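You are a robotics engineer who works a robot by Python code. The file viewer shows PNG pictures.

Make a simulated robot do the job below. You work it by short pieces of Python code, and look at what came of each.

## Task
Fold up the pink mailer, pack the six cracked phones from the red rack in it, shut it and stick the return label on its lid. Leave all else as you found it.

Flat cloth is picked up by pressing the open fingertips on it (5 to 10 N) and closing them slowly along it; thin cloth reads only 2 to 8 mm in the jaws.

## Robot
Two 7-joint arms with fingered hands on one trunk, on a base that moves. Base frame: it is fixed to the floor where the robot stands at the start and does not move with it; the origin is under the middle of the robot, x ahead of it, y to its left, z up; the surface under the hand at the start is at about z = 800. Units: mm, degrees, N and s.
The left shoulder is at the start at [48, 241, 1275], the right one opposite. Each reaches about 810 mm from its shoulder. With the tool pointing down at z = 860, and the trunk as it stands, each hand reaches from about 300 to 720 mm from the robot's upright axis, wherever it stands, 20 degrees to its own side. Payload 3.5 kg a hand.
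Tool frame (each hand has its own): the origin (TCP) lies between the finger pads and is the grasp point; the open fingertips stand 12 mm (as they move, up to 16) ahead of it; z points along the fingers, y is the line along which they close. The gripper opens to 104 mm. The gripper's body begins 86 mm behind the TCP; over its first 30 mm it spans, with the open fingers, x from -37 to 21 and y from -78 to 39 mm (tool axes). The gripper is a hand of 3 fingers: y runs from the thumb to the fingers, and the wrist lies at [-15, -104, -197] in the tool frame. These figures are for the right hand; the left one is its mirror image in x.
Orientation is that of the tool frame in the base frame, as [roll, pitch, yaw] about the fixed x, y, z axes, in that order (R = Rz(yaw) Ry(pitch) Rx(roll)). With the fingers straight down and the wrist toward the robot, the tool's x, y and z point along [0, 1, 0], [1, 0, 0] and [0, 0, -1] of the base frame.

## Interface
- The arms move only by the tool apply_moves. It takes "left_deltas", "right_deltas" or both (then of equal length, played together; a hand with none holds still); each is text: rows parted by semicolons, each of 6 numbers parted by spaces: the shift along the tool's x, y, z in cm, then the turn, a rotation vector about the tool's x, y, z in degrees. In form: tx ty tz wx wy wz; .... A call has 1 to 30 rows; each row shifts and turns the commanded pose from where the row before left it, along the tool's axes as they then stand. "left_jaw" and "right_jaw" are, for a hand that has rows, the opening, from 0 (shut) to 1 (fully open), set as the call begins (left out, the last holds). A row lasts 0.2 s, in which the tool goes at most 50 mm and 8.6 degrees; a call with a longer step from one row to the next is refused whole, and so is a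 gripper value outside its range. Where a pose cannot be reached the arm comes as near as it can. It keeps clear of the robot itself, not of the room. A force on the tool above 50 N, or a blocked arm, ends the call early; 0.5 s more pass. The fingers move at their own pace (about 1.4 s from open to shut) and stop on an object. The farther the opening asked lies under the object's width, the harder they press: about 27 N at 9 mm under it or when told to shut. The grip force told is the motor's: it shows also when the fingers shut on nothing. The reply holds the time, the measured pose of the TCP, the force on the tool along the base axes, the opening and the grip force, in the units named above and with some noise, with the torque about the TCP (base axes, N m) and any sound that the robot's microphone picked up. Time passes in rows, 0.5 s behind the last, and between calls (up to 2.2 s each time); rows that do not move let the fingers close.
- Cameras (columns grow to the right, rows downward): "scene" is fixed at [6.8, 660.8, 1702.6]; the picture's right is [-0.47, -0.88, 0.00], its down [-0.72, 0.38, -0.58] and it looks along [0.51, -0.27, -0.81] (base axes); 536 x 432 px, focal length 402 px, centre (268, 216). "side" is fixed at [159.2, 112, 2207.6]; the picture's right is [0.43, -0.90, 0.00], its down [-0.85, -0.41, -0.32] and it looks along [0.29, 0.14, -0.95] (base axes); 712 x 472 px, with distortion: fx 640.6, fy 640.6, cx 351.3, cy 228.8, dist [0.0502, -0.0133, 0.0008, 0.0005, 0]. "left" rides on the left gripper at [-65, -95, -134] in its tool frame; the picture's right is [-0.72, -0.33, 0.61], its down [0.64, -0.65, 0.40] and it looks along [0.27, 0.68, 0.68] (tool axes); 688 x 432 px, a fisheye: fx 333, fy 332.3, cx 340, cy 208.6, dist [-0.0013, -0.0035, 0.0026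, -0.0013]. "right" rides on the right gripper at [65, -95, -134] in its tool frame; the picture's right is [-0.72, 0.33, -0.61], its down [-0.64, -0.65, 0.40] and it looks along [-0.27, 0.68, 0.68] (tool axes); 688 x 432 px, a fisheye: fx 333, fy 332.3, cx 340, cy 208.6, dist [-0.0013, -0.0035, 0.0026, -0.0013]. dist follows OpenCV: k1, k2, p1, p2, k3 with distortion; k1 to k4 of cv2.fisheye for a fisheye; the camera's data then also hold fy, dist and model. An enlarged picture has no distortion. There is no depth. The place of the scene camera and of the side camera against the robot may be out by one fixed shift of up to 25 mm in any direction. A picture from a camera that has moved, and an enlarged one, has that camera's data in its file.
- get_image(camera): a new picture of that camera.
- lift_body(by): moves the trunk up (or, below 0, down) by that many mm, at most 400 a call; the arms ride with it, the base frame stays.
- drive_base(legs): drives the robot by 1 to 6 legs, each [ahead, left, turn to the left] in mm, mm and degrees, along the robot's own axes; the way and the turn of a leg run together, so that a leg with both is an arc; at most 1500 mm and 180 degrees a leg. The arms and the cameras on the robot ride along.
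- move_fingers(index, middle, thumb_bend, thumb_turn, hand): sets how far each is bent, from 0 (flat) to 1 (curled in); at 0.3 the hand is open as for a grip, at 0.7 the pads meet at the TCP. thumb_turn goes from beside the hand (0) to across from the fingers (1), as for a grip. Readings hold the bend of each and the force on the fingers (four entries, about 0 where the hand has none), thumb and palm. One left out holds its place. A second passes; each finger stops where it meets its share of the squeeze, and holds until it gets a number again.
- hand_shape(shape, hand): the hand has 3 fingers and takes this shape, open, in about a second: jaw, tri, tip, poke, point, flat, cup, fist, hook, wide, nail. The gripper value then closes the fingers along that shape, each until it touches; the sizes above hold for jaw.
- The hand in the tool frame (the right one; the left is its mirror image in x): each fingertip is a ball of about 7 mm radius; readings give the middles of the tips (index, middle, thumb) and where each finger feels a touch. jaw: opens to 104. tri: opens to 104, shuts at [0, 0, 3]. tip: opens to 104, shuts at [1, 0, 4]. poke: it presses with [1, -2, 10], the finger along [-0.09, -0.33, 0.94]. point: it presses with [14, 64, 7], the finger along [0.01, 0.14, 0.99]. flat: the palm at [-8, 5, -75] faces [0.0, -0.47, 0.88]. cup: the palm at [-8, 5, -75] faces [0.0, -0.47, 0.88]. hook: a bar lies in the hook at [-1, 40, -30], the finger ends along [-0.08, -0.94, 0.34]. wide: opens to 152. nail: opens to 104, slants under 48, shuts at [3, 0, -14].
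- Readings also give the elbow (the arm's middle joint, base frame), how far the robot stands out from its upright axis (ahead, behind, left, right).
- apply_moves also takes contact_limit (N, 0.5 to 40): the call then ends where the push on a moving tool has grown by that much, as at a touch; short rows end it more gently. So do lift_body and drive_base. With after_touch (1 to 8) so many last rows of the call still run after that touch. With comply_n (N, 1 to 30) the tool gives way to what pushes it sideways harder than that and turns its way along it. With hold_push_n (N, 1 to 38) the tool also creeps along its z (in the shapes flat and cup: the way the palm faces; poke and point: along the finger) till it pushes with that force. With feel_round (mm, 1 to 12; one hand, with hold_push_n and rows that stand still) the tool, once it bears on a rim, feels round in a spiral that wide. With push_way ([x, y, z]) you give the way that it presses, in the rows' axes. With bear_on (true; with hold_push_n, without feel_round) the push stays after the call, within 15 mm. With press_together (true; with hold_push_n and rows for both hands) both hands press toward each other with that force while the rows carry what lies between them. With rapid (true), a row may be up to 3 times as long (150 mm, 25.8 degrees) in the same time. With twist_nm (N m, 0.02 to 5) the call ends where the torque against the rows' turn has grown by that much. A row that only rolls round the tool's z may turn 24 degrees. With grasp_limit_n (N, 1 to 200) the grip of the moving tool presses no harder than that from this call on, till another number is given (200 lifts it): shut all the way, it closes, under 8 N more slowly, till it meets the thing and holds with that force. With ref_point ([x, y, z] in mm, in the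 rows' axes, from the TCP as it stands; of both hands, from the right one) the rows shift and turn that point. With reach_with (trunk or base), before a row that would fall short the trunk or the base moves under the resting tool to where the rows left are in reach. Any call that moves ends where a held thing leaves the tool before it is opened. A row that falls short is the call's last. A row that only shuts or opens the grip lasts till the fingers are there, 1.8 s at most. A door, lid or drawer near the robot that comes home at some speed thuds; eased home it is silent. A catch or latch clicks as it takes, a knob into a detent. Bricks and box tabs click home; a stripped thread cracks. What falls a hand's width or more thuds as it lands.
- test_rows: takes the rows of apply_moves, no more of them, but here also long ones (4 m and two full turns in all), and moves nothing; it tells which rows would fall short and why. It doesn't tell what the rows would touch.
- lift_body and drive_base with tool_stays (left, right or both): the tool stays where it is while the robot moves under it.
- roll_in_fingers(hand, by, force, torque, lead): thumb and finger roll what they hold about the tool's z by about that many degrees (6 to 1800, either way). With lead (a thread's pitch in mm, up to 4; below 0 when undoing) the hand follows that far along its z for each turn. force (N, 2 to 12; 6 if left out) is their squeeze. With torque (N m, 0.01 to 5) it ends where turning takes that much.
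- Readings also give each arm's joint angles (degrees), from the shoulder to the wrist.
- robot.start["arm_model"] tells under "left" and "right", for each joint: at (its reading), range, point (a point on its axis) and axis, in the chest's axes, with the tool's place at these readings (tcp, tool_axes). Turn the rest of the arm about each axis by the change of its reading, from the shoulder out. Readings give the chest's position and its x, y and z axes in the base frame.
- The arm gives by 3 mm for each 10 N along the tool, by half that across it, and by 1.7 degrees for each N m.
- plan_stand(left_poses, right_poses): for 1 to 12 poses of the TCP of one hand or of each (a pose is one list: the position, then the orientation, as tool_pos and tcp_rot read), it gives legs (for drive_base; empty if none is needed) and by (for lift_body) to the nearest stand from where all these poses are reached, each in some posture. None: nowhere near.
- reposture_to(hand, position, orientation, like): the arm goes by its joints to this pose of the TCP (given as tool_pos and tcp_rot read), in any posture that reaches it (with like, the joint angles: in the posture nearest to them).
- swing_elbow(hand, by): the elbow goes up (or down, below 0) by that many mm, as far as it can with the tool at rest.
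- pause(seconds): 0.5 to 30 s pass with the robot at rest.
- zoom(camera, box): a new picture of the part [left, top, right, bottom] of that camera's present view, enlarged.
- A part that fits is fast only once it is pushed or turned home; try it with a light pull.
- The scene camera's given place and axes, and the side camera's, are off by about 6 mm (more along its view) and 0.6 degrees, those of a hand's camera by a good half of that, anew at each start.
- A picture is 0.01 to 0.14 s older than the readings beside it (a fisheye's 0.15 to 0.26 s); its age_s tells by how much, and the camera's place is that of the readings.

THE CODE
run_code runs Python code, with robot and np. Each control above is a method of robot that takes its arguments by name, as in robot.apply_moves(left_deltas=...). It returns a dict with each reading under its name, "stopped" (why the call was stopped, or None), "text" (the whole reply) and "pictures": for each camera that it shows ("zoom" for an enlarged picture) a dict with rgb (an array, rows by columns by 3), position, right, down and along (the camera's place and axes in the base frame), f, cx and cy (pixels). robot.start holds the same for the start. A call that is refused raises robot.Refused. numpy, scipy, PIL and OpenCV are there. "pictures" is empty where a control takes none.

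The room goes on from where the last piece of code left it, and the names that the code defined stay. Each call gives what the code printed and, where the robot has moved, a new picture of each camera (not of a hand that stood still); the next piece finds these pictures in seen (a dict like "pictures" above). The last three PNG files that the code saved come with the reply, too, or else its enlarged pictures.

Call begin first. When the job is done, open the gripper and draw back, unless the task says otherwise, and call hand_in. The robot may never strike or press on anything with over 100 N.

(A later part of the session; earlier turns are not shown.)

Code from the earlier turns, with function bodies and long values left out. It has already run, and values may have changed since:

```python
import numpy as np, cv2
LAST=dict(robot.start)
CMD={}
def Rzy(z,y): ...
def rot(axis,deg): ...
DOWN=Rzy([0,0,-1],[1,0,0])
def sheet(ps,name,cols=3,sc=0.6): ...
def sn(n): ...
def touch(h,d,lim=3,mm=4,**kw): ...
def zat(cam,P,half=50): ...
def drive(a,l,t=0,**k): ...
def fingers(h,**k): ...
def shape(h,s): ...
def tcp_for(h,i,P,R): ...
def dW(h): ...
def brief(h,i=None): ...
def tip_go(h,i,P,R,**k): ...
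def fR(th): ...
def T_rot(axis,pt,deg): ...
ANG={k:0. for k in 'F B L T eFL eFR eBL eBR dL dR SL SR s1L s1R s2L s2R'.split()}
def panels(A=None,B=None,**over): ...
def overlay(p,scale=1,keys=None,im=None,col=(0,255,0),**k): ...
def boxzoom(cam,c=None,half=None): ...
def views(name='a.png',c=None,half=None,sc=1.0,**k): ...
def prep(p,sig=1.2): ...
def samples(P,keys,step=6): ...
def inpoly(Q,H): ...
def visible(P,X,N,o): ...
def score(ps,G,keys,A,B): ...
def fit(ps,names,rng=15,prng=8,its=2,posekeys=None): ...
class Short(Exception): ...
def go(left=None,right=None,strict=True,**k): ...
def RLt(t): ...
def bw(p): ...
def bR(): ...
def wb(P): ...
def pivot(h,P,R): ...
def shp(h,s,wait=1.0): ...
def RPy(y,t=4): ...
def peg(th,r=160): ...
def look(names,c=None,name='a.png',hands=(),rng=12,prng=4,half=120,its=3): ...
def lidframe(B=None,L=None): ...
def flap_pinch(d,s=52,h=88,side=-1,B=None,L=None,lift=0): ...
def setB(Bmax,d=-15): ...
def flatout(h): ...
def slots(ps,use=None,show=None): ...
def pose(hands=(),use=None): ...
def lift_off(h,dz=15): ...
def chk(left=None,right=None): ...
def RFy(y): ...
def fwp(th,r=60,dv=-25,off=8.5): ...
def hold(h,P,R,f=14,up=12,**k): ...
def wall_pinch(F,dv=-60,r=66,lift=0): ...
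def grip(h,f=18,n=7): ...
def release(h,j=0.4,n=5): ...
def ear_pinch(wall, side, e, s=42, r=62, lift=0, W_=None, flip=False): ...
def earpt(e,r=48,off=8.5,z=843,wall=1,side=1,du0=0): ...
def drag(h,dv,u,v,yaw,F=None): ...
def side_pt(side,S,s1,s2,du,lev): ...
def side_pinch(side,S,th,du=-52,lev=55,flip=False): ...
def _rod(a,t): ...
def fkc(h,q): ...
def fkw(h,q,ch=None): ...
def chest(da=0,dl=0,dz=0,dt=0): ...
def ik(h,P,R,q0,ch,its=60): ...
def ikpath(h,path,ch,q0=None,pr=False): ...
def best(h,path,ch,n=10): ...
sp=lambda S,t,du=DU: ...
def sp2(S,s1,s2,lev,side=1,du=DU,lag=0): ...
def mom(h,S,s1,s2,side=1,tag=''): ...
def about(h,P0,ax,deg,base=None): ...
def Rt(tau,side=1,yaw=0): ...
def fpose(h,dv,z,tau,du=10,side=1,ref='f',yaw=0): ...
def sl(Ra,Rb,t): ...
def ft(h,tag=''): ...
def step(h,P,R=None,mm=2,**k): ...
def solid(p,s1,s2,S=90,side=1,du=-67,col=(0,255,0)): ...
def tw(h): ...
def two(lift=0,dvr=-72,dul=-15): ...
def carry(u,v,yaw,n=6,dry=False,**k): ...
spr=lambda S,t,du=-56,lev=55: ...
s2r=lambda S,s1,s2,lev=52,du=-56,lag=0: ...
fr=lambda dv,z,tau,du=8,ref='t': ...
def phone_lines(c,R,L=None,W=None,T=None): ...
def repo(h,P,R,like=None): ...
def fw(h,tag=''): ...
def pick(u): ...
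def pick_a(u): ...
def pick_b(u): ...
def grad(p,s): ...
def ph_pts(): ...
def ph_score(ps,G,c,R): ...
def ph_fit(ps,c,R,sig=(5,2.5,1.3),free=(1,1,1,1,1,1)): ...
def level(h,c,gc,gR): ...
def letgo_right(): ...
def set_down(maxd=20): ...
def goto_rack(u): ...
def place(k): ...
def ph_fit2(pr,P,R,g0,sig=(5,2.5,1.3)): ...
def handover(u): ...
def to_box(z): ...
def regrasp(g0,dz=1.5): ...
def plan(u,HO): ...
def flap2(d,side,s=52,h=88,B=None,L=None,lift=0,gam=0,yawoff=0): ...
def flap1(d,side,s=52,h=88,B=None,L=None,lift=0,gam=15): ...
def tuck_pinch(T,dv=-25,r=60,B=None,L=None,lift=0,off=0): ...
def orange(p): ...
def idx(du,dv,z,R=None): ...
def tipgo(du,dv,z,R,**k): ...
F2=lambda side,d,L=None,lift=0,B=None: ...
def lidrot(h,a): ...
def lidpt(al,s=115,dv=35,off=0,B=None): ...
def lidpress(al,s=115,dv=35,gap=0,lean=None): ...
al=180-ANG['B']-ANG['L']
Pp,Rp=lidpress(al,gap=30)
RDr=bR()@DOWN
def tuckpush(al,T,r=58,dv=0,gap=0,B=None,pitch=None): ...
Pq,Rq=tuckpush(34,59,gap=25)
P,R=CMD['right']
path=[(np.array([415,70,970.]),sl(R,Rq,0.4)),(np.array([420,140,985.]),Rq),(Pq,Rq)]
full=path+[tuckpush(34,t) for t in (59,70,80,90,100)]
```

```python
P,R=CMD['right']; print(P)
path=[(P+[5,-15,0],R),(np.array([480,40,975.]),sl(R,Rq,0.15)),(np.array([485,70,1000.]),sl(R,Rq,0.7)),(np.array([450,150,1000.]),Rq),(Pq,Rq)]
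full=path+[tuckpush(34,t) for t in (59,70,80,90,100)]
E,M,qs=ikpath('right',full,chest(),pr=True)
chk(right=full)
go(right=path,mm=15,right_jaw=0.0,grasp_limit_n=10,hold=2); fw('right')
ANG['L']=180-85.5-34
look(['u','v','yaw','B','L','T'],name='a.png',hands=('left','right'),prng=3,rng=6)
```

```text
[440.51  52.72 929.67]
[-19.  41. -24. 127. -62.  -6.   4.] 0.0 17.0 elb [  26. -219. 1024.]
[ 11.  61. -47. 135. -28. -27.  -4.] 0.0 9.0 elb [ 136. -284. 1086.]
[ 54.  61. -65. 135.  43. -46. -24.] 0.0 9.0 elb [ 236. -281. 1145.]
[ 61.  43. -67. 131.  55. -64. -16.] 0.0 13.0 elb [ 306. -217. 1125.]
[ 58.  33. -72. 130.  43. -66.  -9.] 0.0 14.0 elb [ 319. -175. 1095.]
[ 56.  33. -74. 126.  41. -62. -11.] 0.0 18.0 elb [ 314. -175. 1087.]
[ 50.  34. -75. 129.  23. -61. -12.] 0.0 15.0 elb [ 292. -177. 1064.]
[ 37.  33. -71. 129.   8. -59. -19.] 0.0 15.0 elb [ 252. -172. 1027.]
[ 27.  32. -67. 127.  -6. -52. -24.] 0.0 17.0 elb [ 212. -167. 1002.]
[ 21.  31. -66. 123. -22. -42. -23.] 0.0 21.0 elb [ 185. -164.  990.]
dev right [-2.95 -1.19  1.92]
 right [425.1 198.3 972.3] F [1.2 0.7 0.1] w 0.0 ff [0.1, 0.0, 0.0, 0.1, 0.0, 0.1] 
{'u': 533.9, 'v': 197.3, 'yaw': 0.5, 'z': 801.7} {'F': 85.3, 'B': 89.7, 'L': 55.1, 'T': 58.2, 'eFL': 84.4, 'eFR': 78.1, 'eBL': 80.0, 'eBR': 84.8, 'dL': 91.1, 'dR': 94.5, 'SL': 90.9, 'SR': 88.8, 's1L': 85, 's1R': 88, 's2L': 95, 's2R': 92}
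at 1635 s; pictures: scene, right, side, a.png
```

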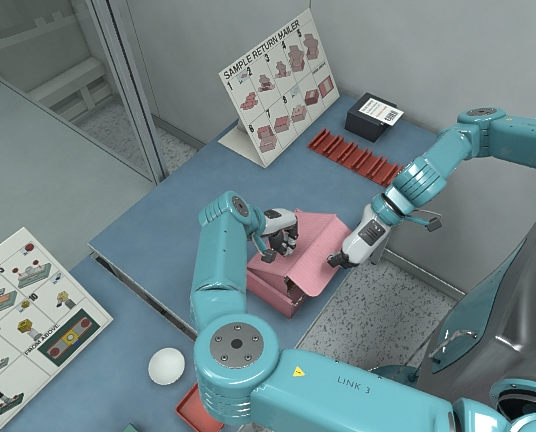

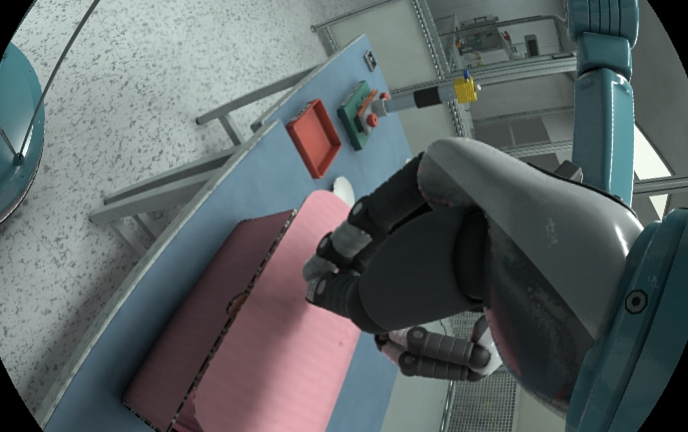

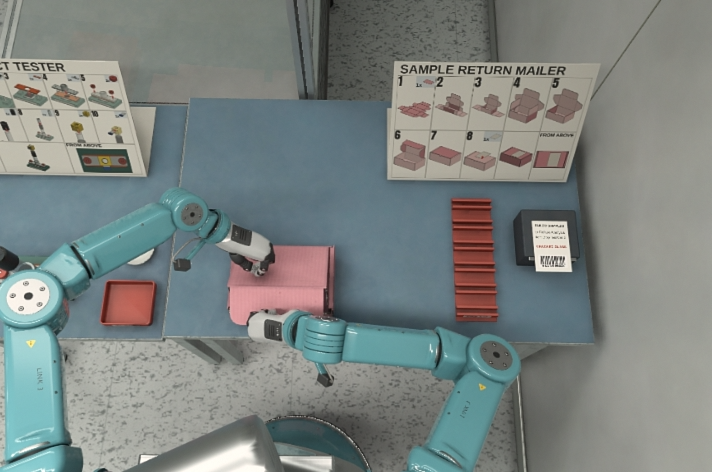

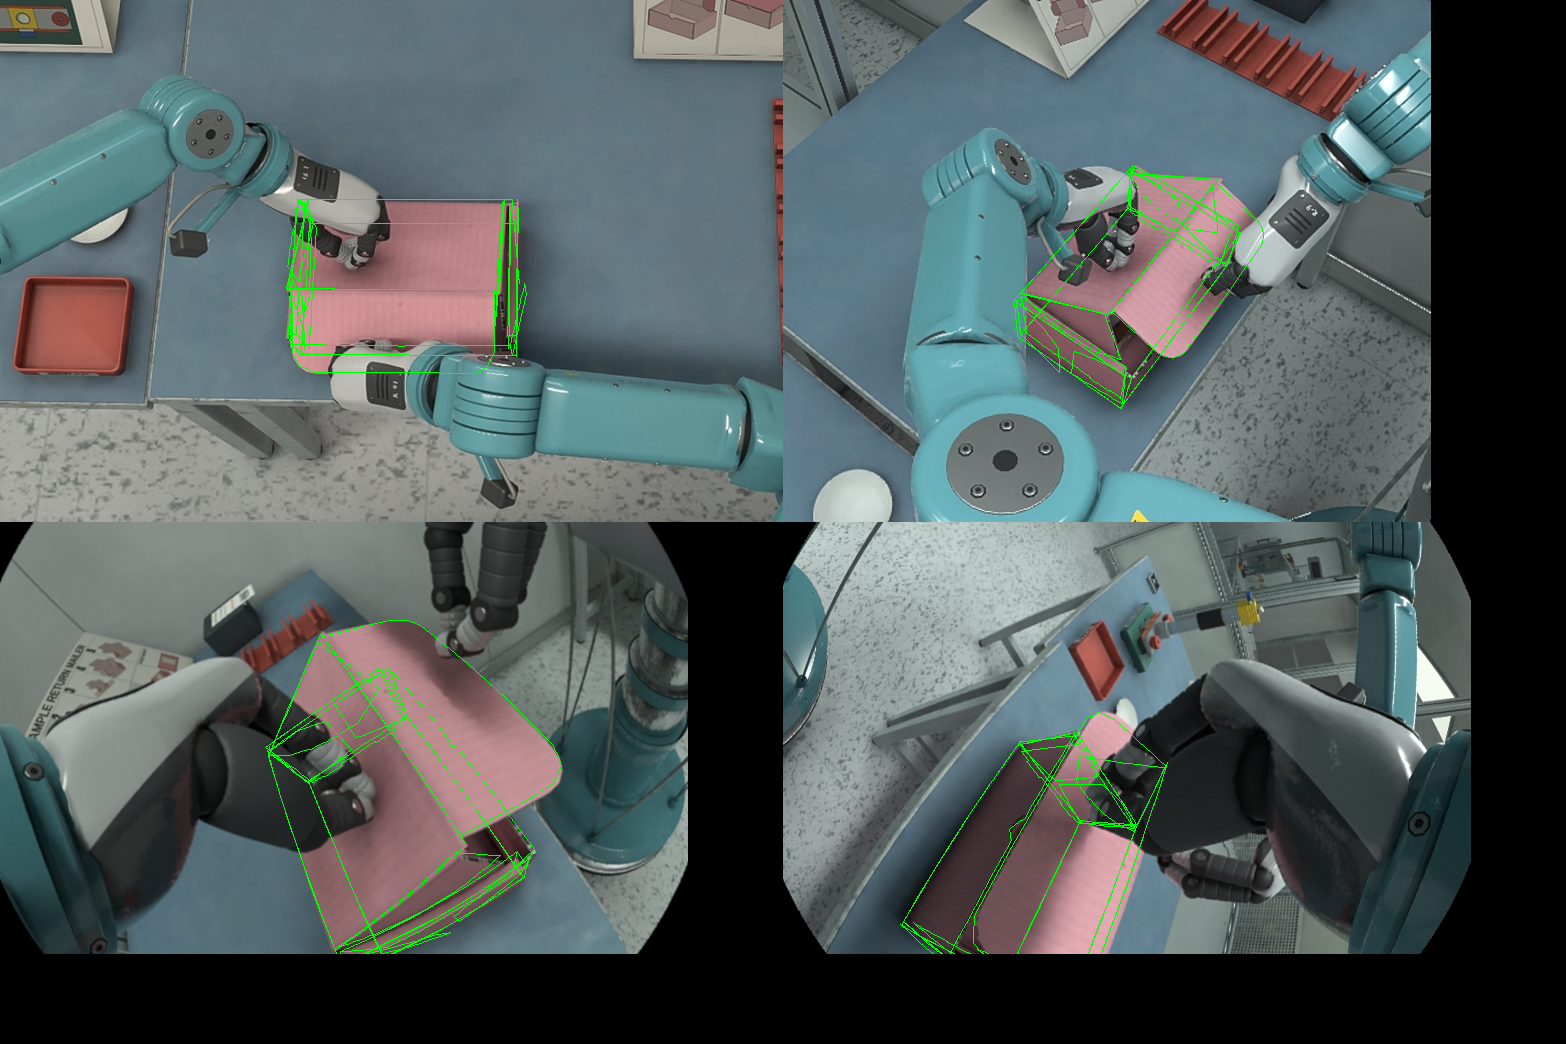

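```python
al=34.5
TP=lambda T,gap=0,al=34.5: tuckpush(al,T,B=87.5,gap=gap)
go(right=TP(58,3),mm=5,hold=1,auto=True,quiet=True); fw('right'); 
for tt in ((63,68,73),(78,83,88)):
    go(right=[TP(t) for t in tt],mm=4,dg=3,hold=2,auto=False,quiet=True); fw('right',tt[-1]); fw('left'); print(tw('right'))
ANG.update(T=86,B=87,L=180-87-34)
look(['u','v','yaw','B','L','T'],name='a.png',hands=('left','right'),prng=4,rng=6)
print('al',180-ANG['B']-ANG['L'],'tip',wb(panels()['T'][3:5].mean(0)),'wall',wb(panels()['F'][[1,5]].mean(0)))
```

```text
right [439.1 196.8 953. ] F [-0.4 -0.  -0.1] w 0.0 ff [0.1, 0.0, 0.0, 0.0, 0.1, 0.1] 
73 right [442.8 199.2 934.8] F [-2.  -0.7  1.7] w 0.0 ff [0.0, 0.0, 0.0, 0.0, 0.0, 0.1] 
 left [526.3 241.3 957.2] F [-0.2 -0.9 -0.4] w 0.1 ff [0.0, 0.0, 0.0, 0.1, 0.0, 0.1] 
[[-93.3, 1.6, 127.2], [-81.2, 1.6, 138.3], [-90.3, -0.8, 132.0]]
88 right [450.5 197.3 921. ] F [-3.  -0.   2.8] w 0.0 ff [0.0, 0.1, 0.0, 0.0, 0.1, 0.0] 
 left [526.2 241.4 957.3] F [-0.7 -0.3  0.5] w 0.1 ff [0.0, 0.0, 0.0, 0.1, 0.0, 0.0] 
[[-84.0, -0.4, 113.1], [-75.2, -0.4, 126.8], [-82.4, -2.8, 118.4]]
{'u': 534.4, 'v': 196.9, 'yaw': 0.3, 'z': 801.7} {'F': 85.3, 'B': 89.9, 'L': 56.5, 'T': 89.3, 'eFL': 84.4, 'eFR': 78.1, 'eBL': 80.0, 'eBR': 84.8, 'dL': 91.1, 'dR': 94.5, 'SL': 90.9, 'SR': 88.8, 's1L': 85, 's1R': 88, 's2L': 95, 's2R': 92}
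al 33.51999999999999 tip [-87.16  -0.   895.31] wall [-76.83   0.   884.42]
at 1643 s; pictures: scene, right, side, a.png
```

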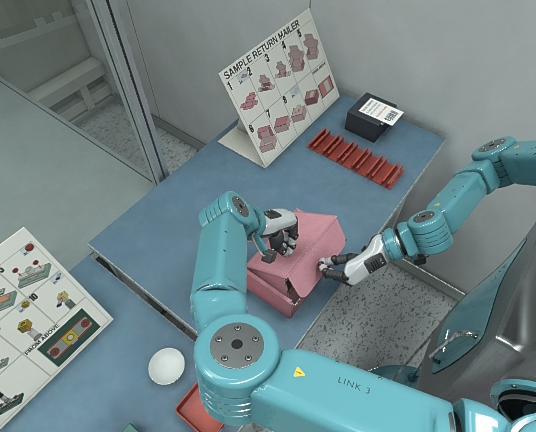

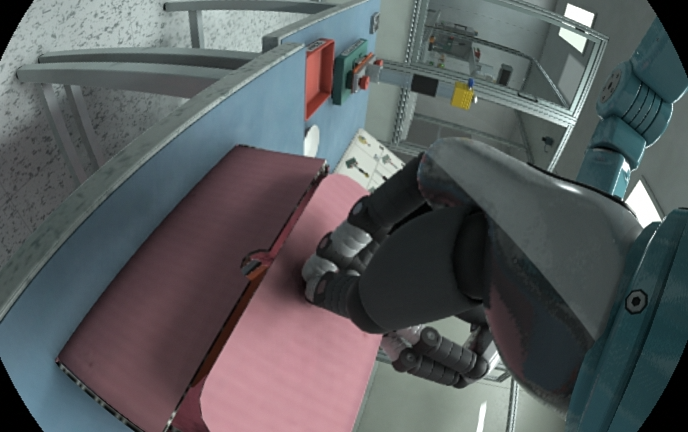

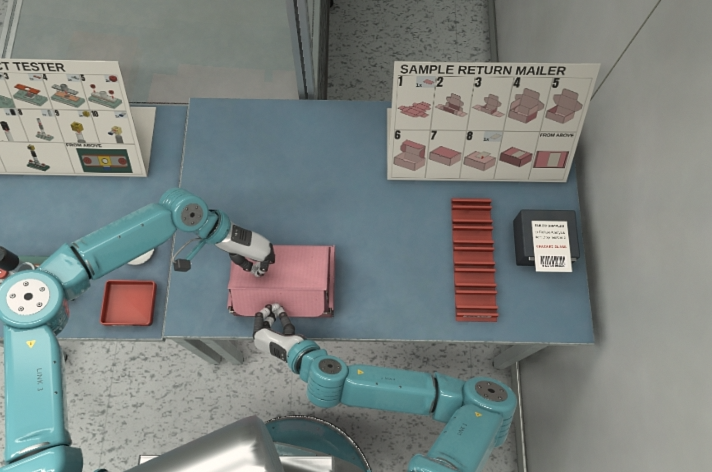

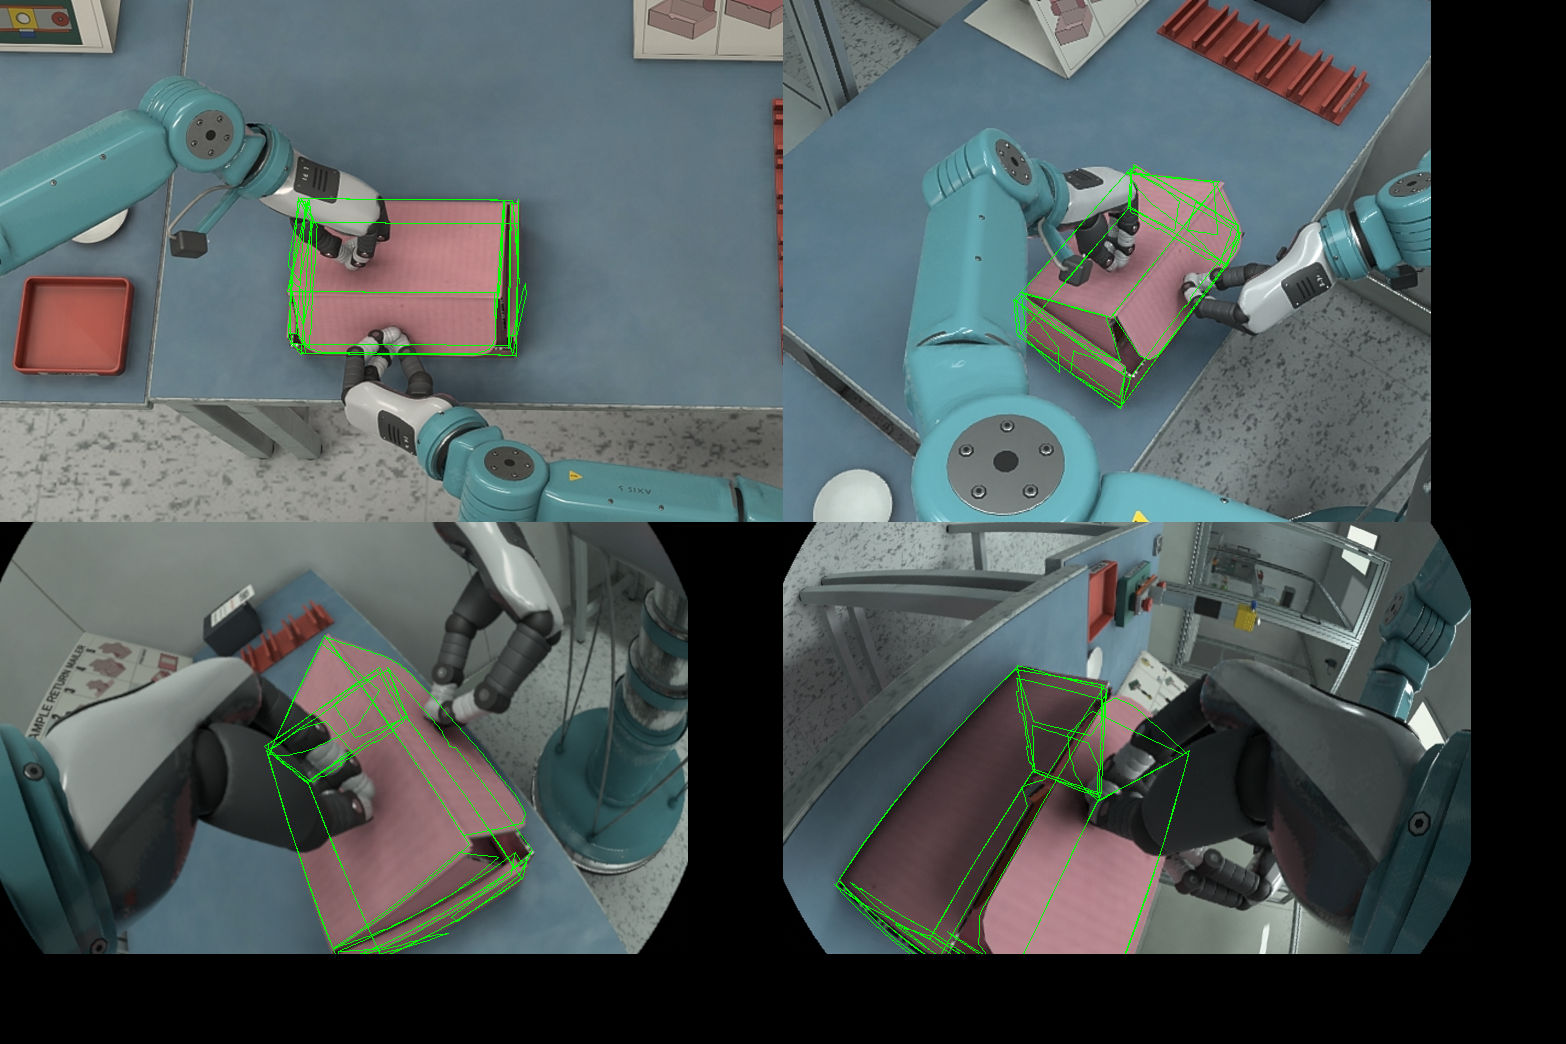

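```python
P,R=CMD['right']; R2=rot(bR()@np.array([0,1,0.]),-8)@R; print(R[:,2],R2[:,2])
go(right=[(P+[6,0,-1.5],sl(R,R2,0.5)),(P+[12,0,-3],R2)],mm=3,dg=3,hold=2,auto=False,quiet=True); fw('right'); fw('left'); print(tw('right'))
ANG.update(T=99,B=88.5,L=180-88.5-34)
look(['u','v','yaw','B','L','T','F'],name='a.png',hands=('left','right'),prng=4,rng=5)
print('al',180-ANG['B']-ANG['L'],'tip',wb(panels()['T'][3:5].mean(0)),'wall',wb(panels()['F'][[1,5]].mean(0)))
zs=[zat('scene',bw([-75,70,888]),22),zat('side',bw([-75,-70,888]),30),zat('left',bw([-75,85,888]),25),zat('right',bw([-75,-70,888]),30)]
sheet(zs,'b.png',2,1)
```

```text
[ 0.8   0.01 -0.59] [ 0.88  0.01 -0.48]
 right [463.3 197.4 917.9] F [-3.6 -0.2  1.5] w 0.0 ff [0.1, 0.0, 0.0, 0.0, 0.1, 0.1] 
 left [526.3 241.3 957.6] F [0.  0.  0.7] w 0.1 ff [0.0, 0.0, 0.1, 0.1, 0.0, 0.0] 
[[-70.9, -0.4, 109.9], [-64.0, -0.3, 124.8], [-70.0, -2.8, 115.5]]
{'u': 538.7, 'v': 196.0, 'yaw': 0.4, 'z': 801.7} {'F': 85.0, 'B': 89.5, 'L': 55.9, 'T': 98.2, 'eFL': 84.4, 'eFR': 78.1, 'eBL': 80.0, 'eBR': 84.8, 'dL': 91.1, 'dR': 94.5, 'SL': 90.9, 'SR': 88.8, 's1L': 85, 's1R': 88, 's2L': 95, 's2R': 92}
al 34.65 tip [-75.9   -0.   892.19] wall [-77.26  -0.   884.38]
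at 1645 s; pictures: scene, right, side, a.png, b.png
```

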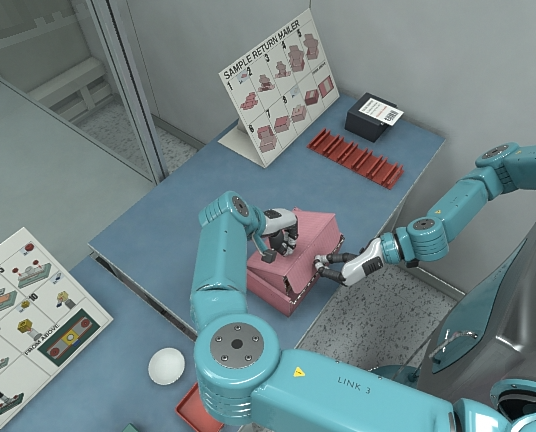

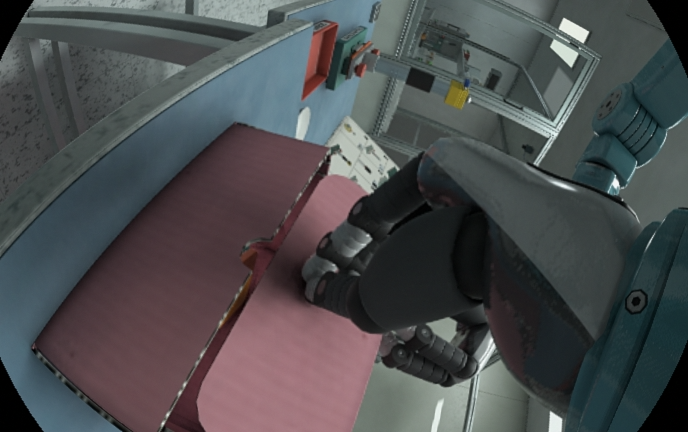

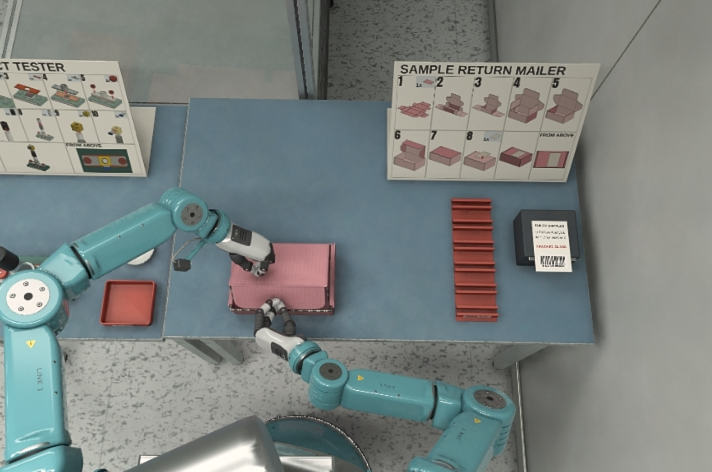

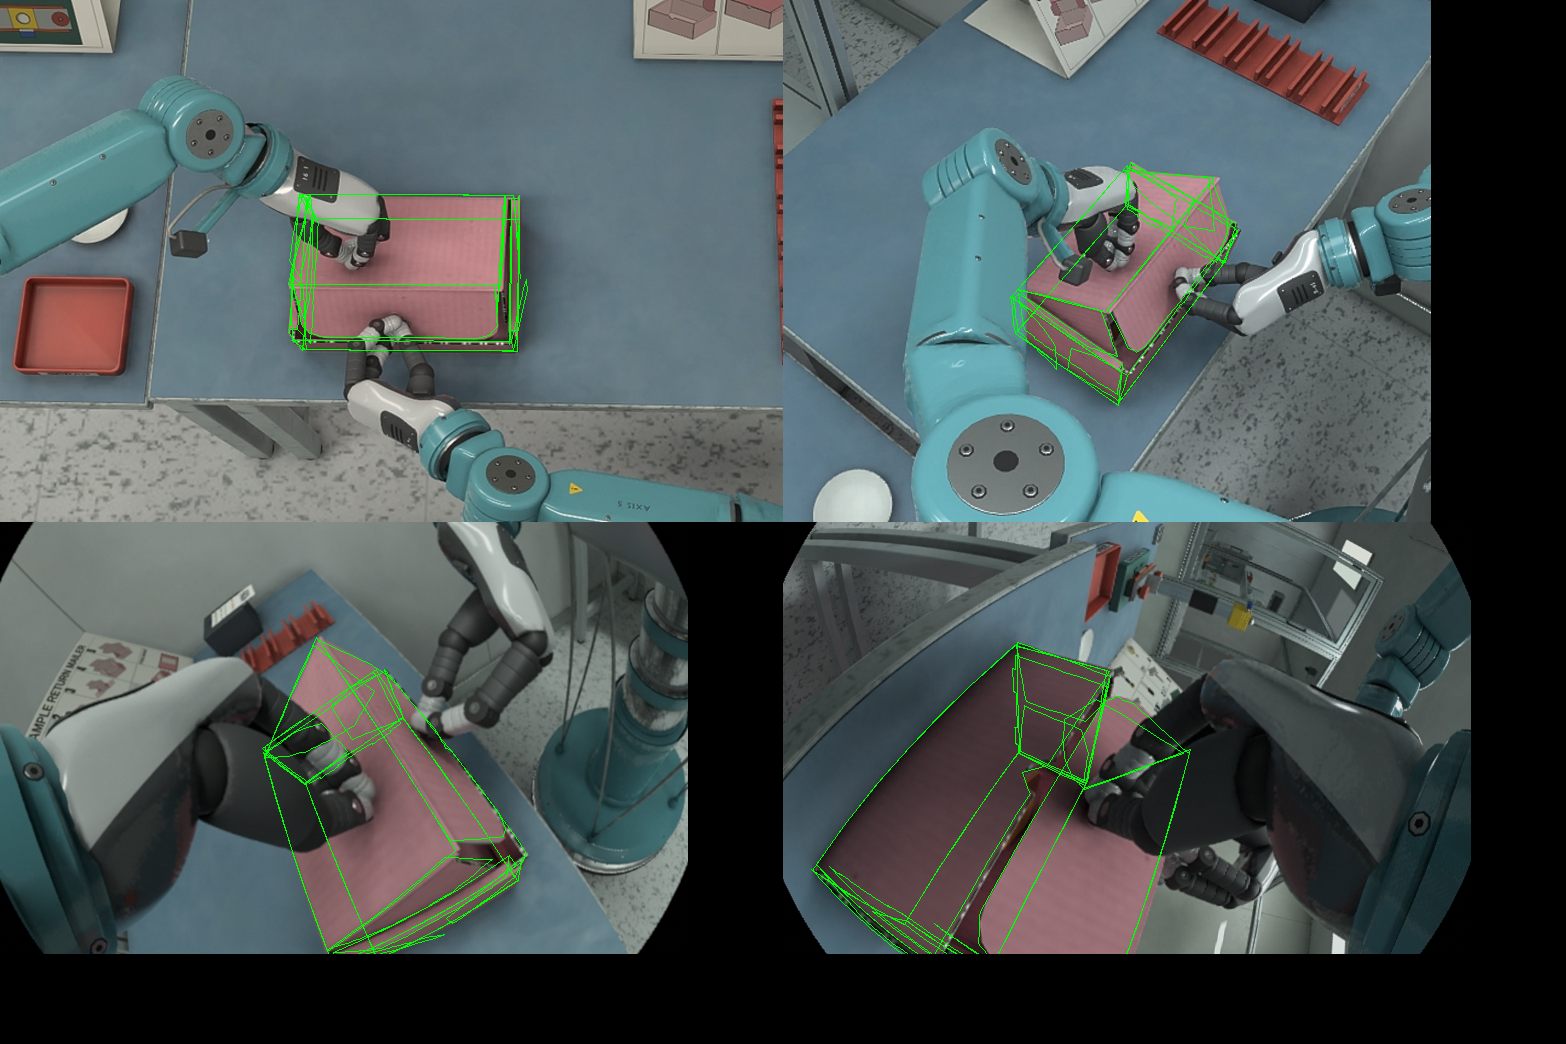

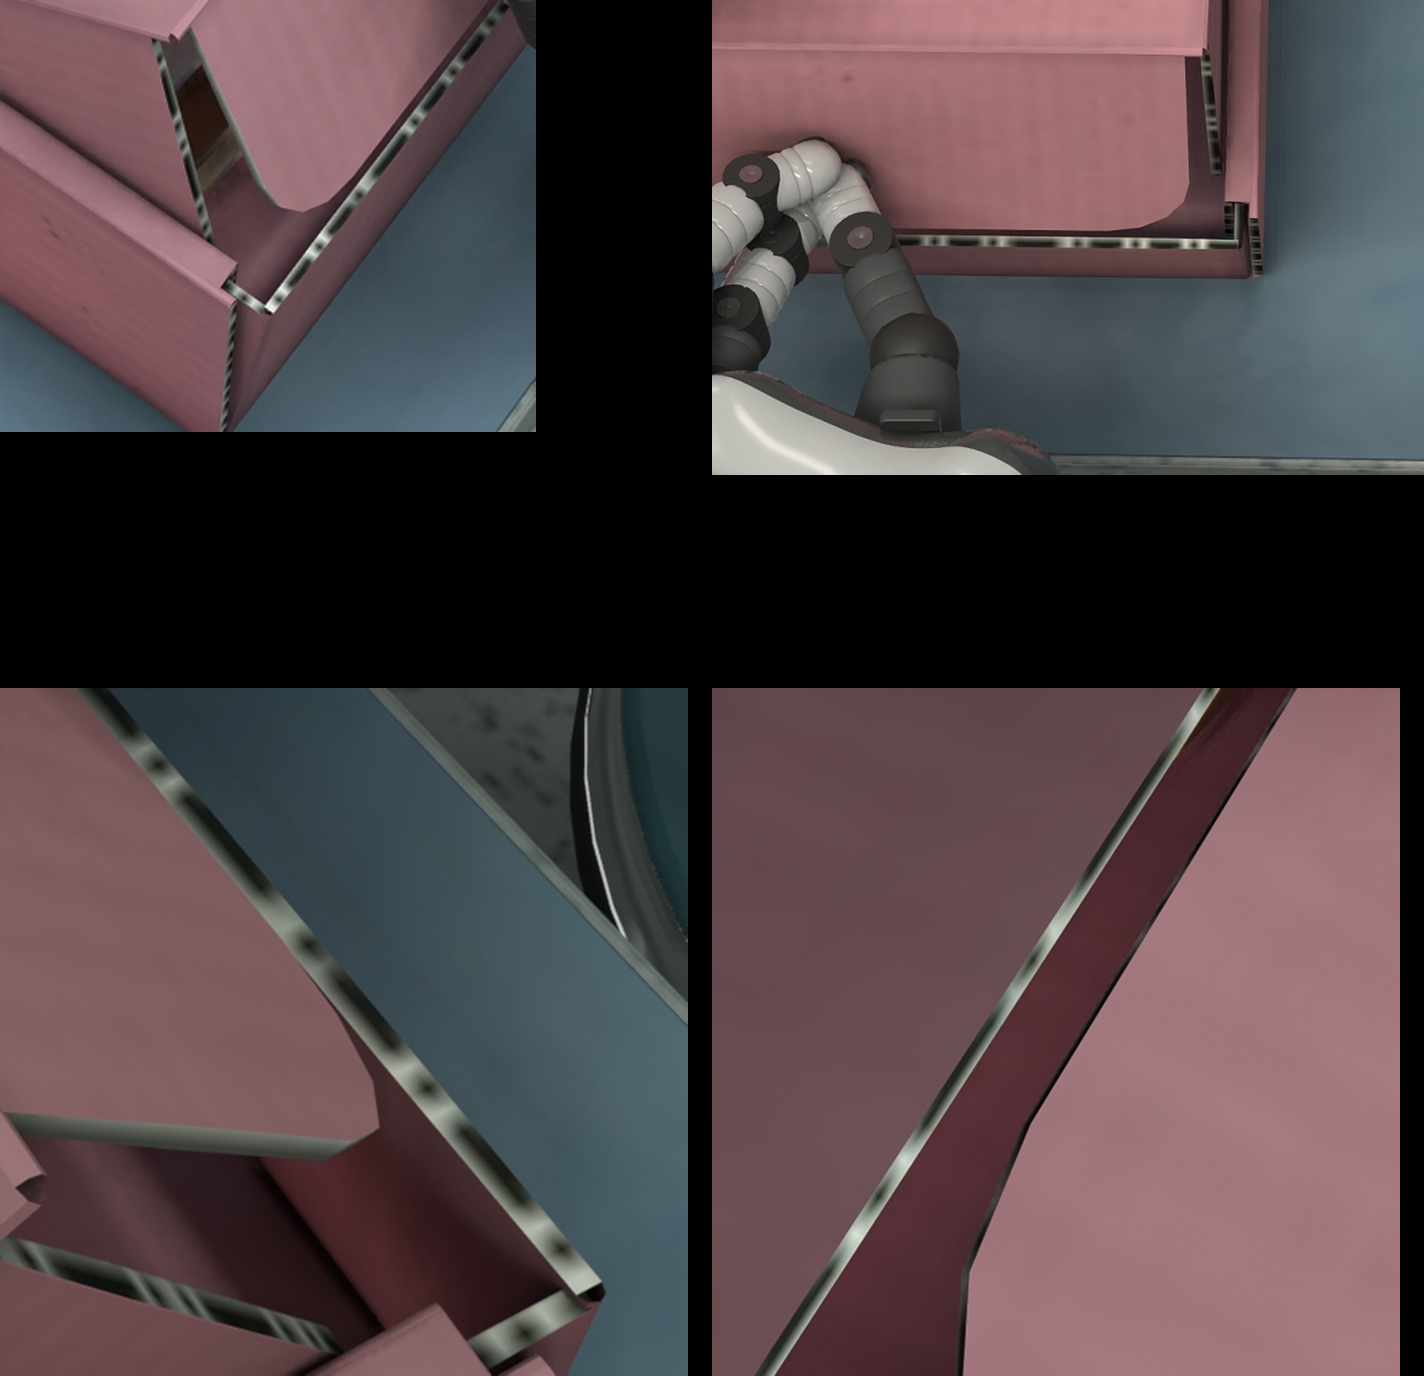

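```python
P,R=CMD['right']; Pl,Rl=CMD['left']
go(right=[(P+[3.5,0,-2],R),(P+[4.5,0,-5],R),(P+[4,0,-8],R)],left=[(Pl+[-1,0,-2],Rl),(Pl+[-2,0,-5],Rl),(Pl+[-3.5,0,-8.5],Rl)],mm=2,hold=2,auto=False,quiet=True); fw('right'); fw('left'); print(tw('right'))
ANG.update(T=100,L=180-89.5-31)
look(['u','v','yaw','B','L','T','F'],name=None,hands=('left','right'),prng=4,rng=5)
print('al',180-ANG['B']-ANG['L'],'tip',wb(panels()['T'][3:5].mean(0)),'wall',wb(panels()['F'][[1,5]].mean(0)))
zs=[zat('scene',bw([-75,70,888]),22),zat('side',bw([-75,-70,888]),30),zat('left',bw([-75,85,888]),25),zat('right',bw([-75,-70,888]),30)]
sheet(zs,'b.png',2,0.8)
```

```text
right [466.3 198.1 910.6] F [-3.8 -0.2 -0.4] w 0.0 ff [0.1, 7.9, 0.0, 0.1, 0.0, 0.0] 
 left [523.1 241.2 949.4] F [1.4 0.7 4.5] w 0.1 ff [0.0, 0.1, 0.0, 0.0, 0.1, 0.1] 
[None, [-62.3, 1.9, 114.8], None]
{'u': 539.8, 'v': 195.2, 'yaw': 0.3, 'z': 801.7} {'F': 85.9, 'B': 91.1, 'L': 59.1, 'T': 106.8, 'eFL': 84.4, 'eFR': 78.1, 'eBL': 80.0, 'eBR': 84.8, 'dL': 91.1, 'dR': 94.5, 'SL': 90.9, 'SR': 88.8, 's1L': 85, 's1R': 88, 's2L': 95, 's2R': 92}
al 29.750000000000007 tip [-67.15  -0.   876.15] wall [-75.89   0.   884.49]
at 1656 s; pictures: scene, right, left, side, b.png
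```

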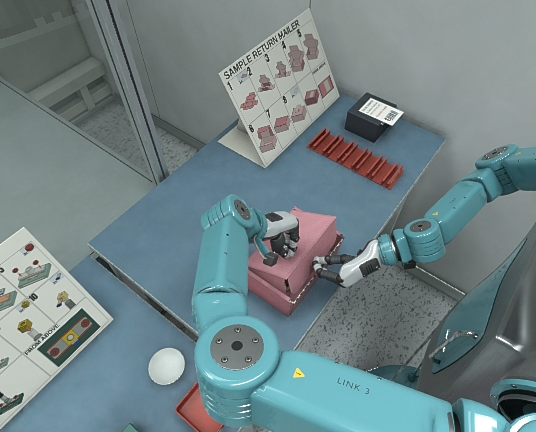

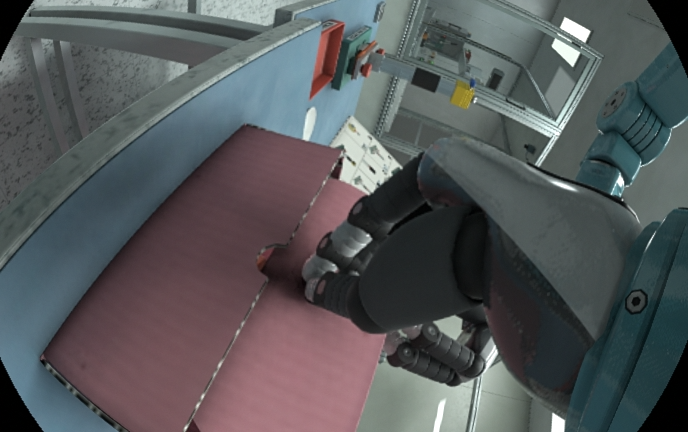

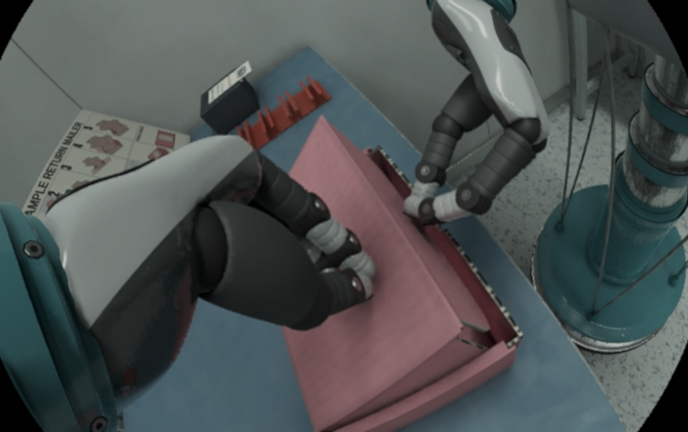

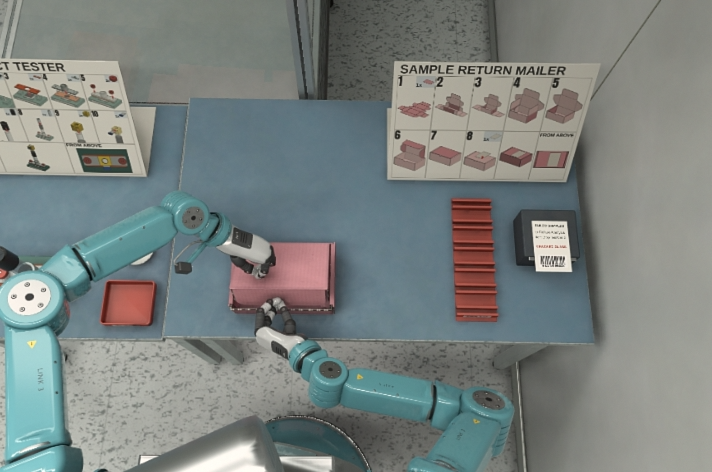

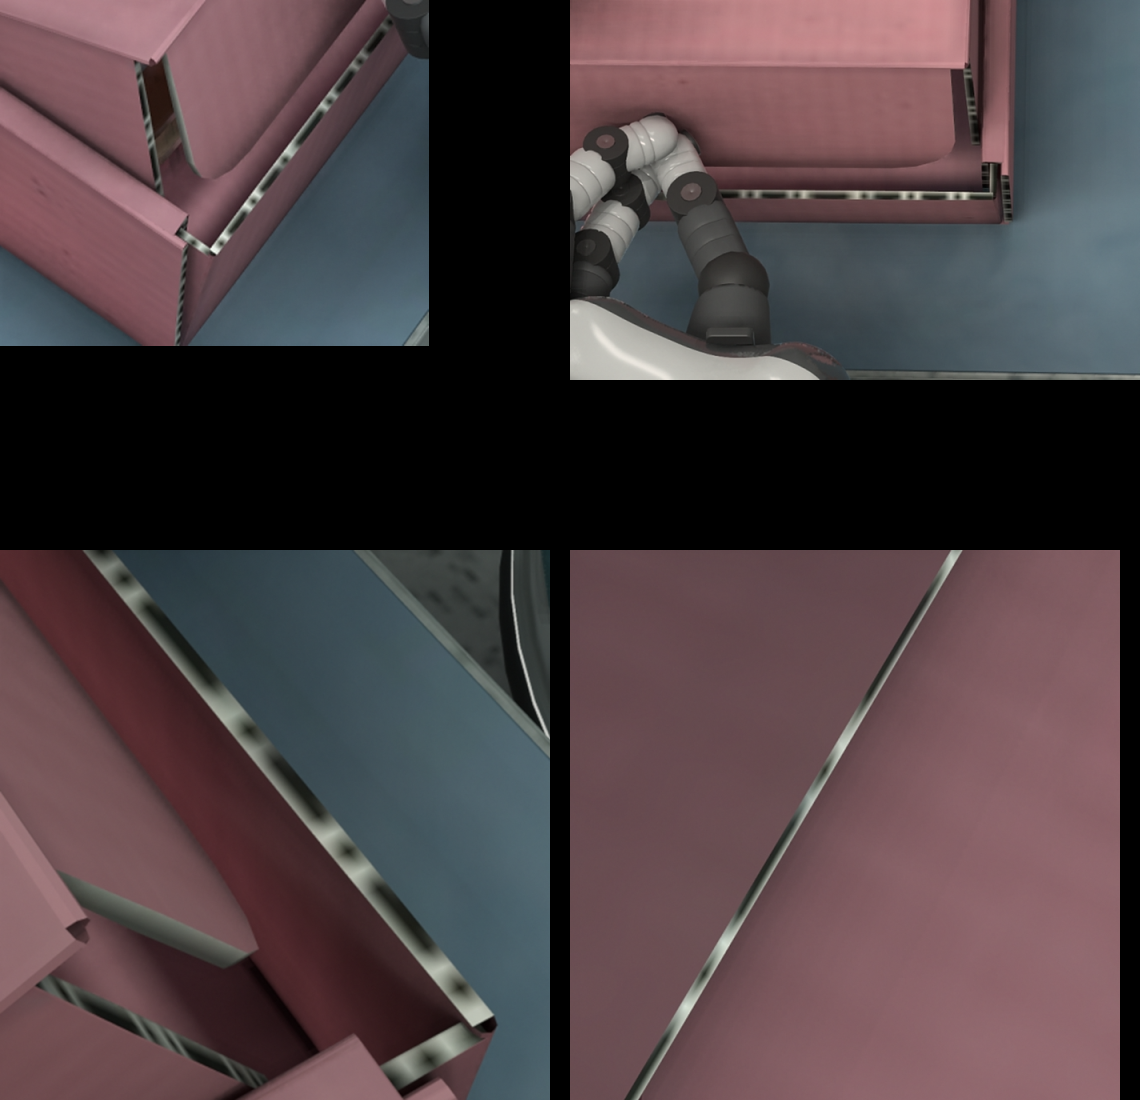

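```python
P,R=CMD['right']; Pl,Rl=CMD['left']
go(right=[(P+[-4,0,-1],R),(P+[-12,0,0],R),(P+[-40,0,15],R)],left=[(Pl+[-1,0,-2.5],Rl),(Pl+[-2,0,-5],Rl),(Pl+[-3,0,-7.5],Rl)],mm=4,hold=2,auto=False,quiet=True); fw('right'); fw('left')
ANG['B']=90
for a in (20,12,6):
    r=go(left=lidpress(a,s=110),mm=3,hold=2,auto=False,quiet=True); fw('left',a)
    if r['stopped'] or np.linalg.norm(LAST['left_force'])>12: break
ANG.update(T=90,L=180-90-a)
look(['u','v','yaw','B','L','T','F'],name='a.png',hands=('left','right'),prng=4,rng=5)
print('al',180-ANG['B']-ANG['L'])
```

```text
right [428.1 197.8 925.9] F [ 0.  -0.1  0.6] w 0.0 ff [0.0, 0.0, 0.0, 0.0, 0.0, 0.0] 
 left [521.4 242.3 942.6] F [ 0.9 -1.9  2. ] w 0.1 ff [0.0, 0.1, 0.1, 0.0, 0.0, 0.0] 
20 left [517.3 238.8 932.6] F [0.9 0.9 1.6] w 0.1 ff [0.0, 0.1, 0.1, 0.1, 0.1, 0.1] 
12 left [511.2 237.1 919.3] F [-0.1  0.4  2.2] w 0.1 ff [0.0, 0.0, 0.1, 0.0, 0.0, 0.1] 
6 left [508.  239.1 907.2] F [ 0.2 -1.1  2.4] w 0.1 ff [0.0, 0.1, 0.0, 0.0, 0.0, 0.1] 
{'u': 540.2, 'v': 196.5, 'yaw': 0.8, 'z': 801.7} {'F': 92.2, 'B': 90.3, 'L': 83.5, 'T': 89.2, 'eFL': 84.4, 'eFR': 78.1, 'eBL': 80.0, 'eBR': 84.8, 'dL': 91.1, 'dR': 94.5, 'SL': 90.9, 'SR': 88.8, 's1L': 85, 's1R': 88, 's2L': 95, 's2R': 92}
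al 6.200000000000003
at 1670 s; pictures: scene, right, left, side, a.png
```

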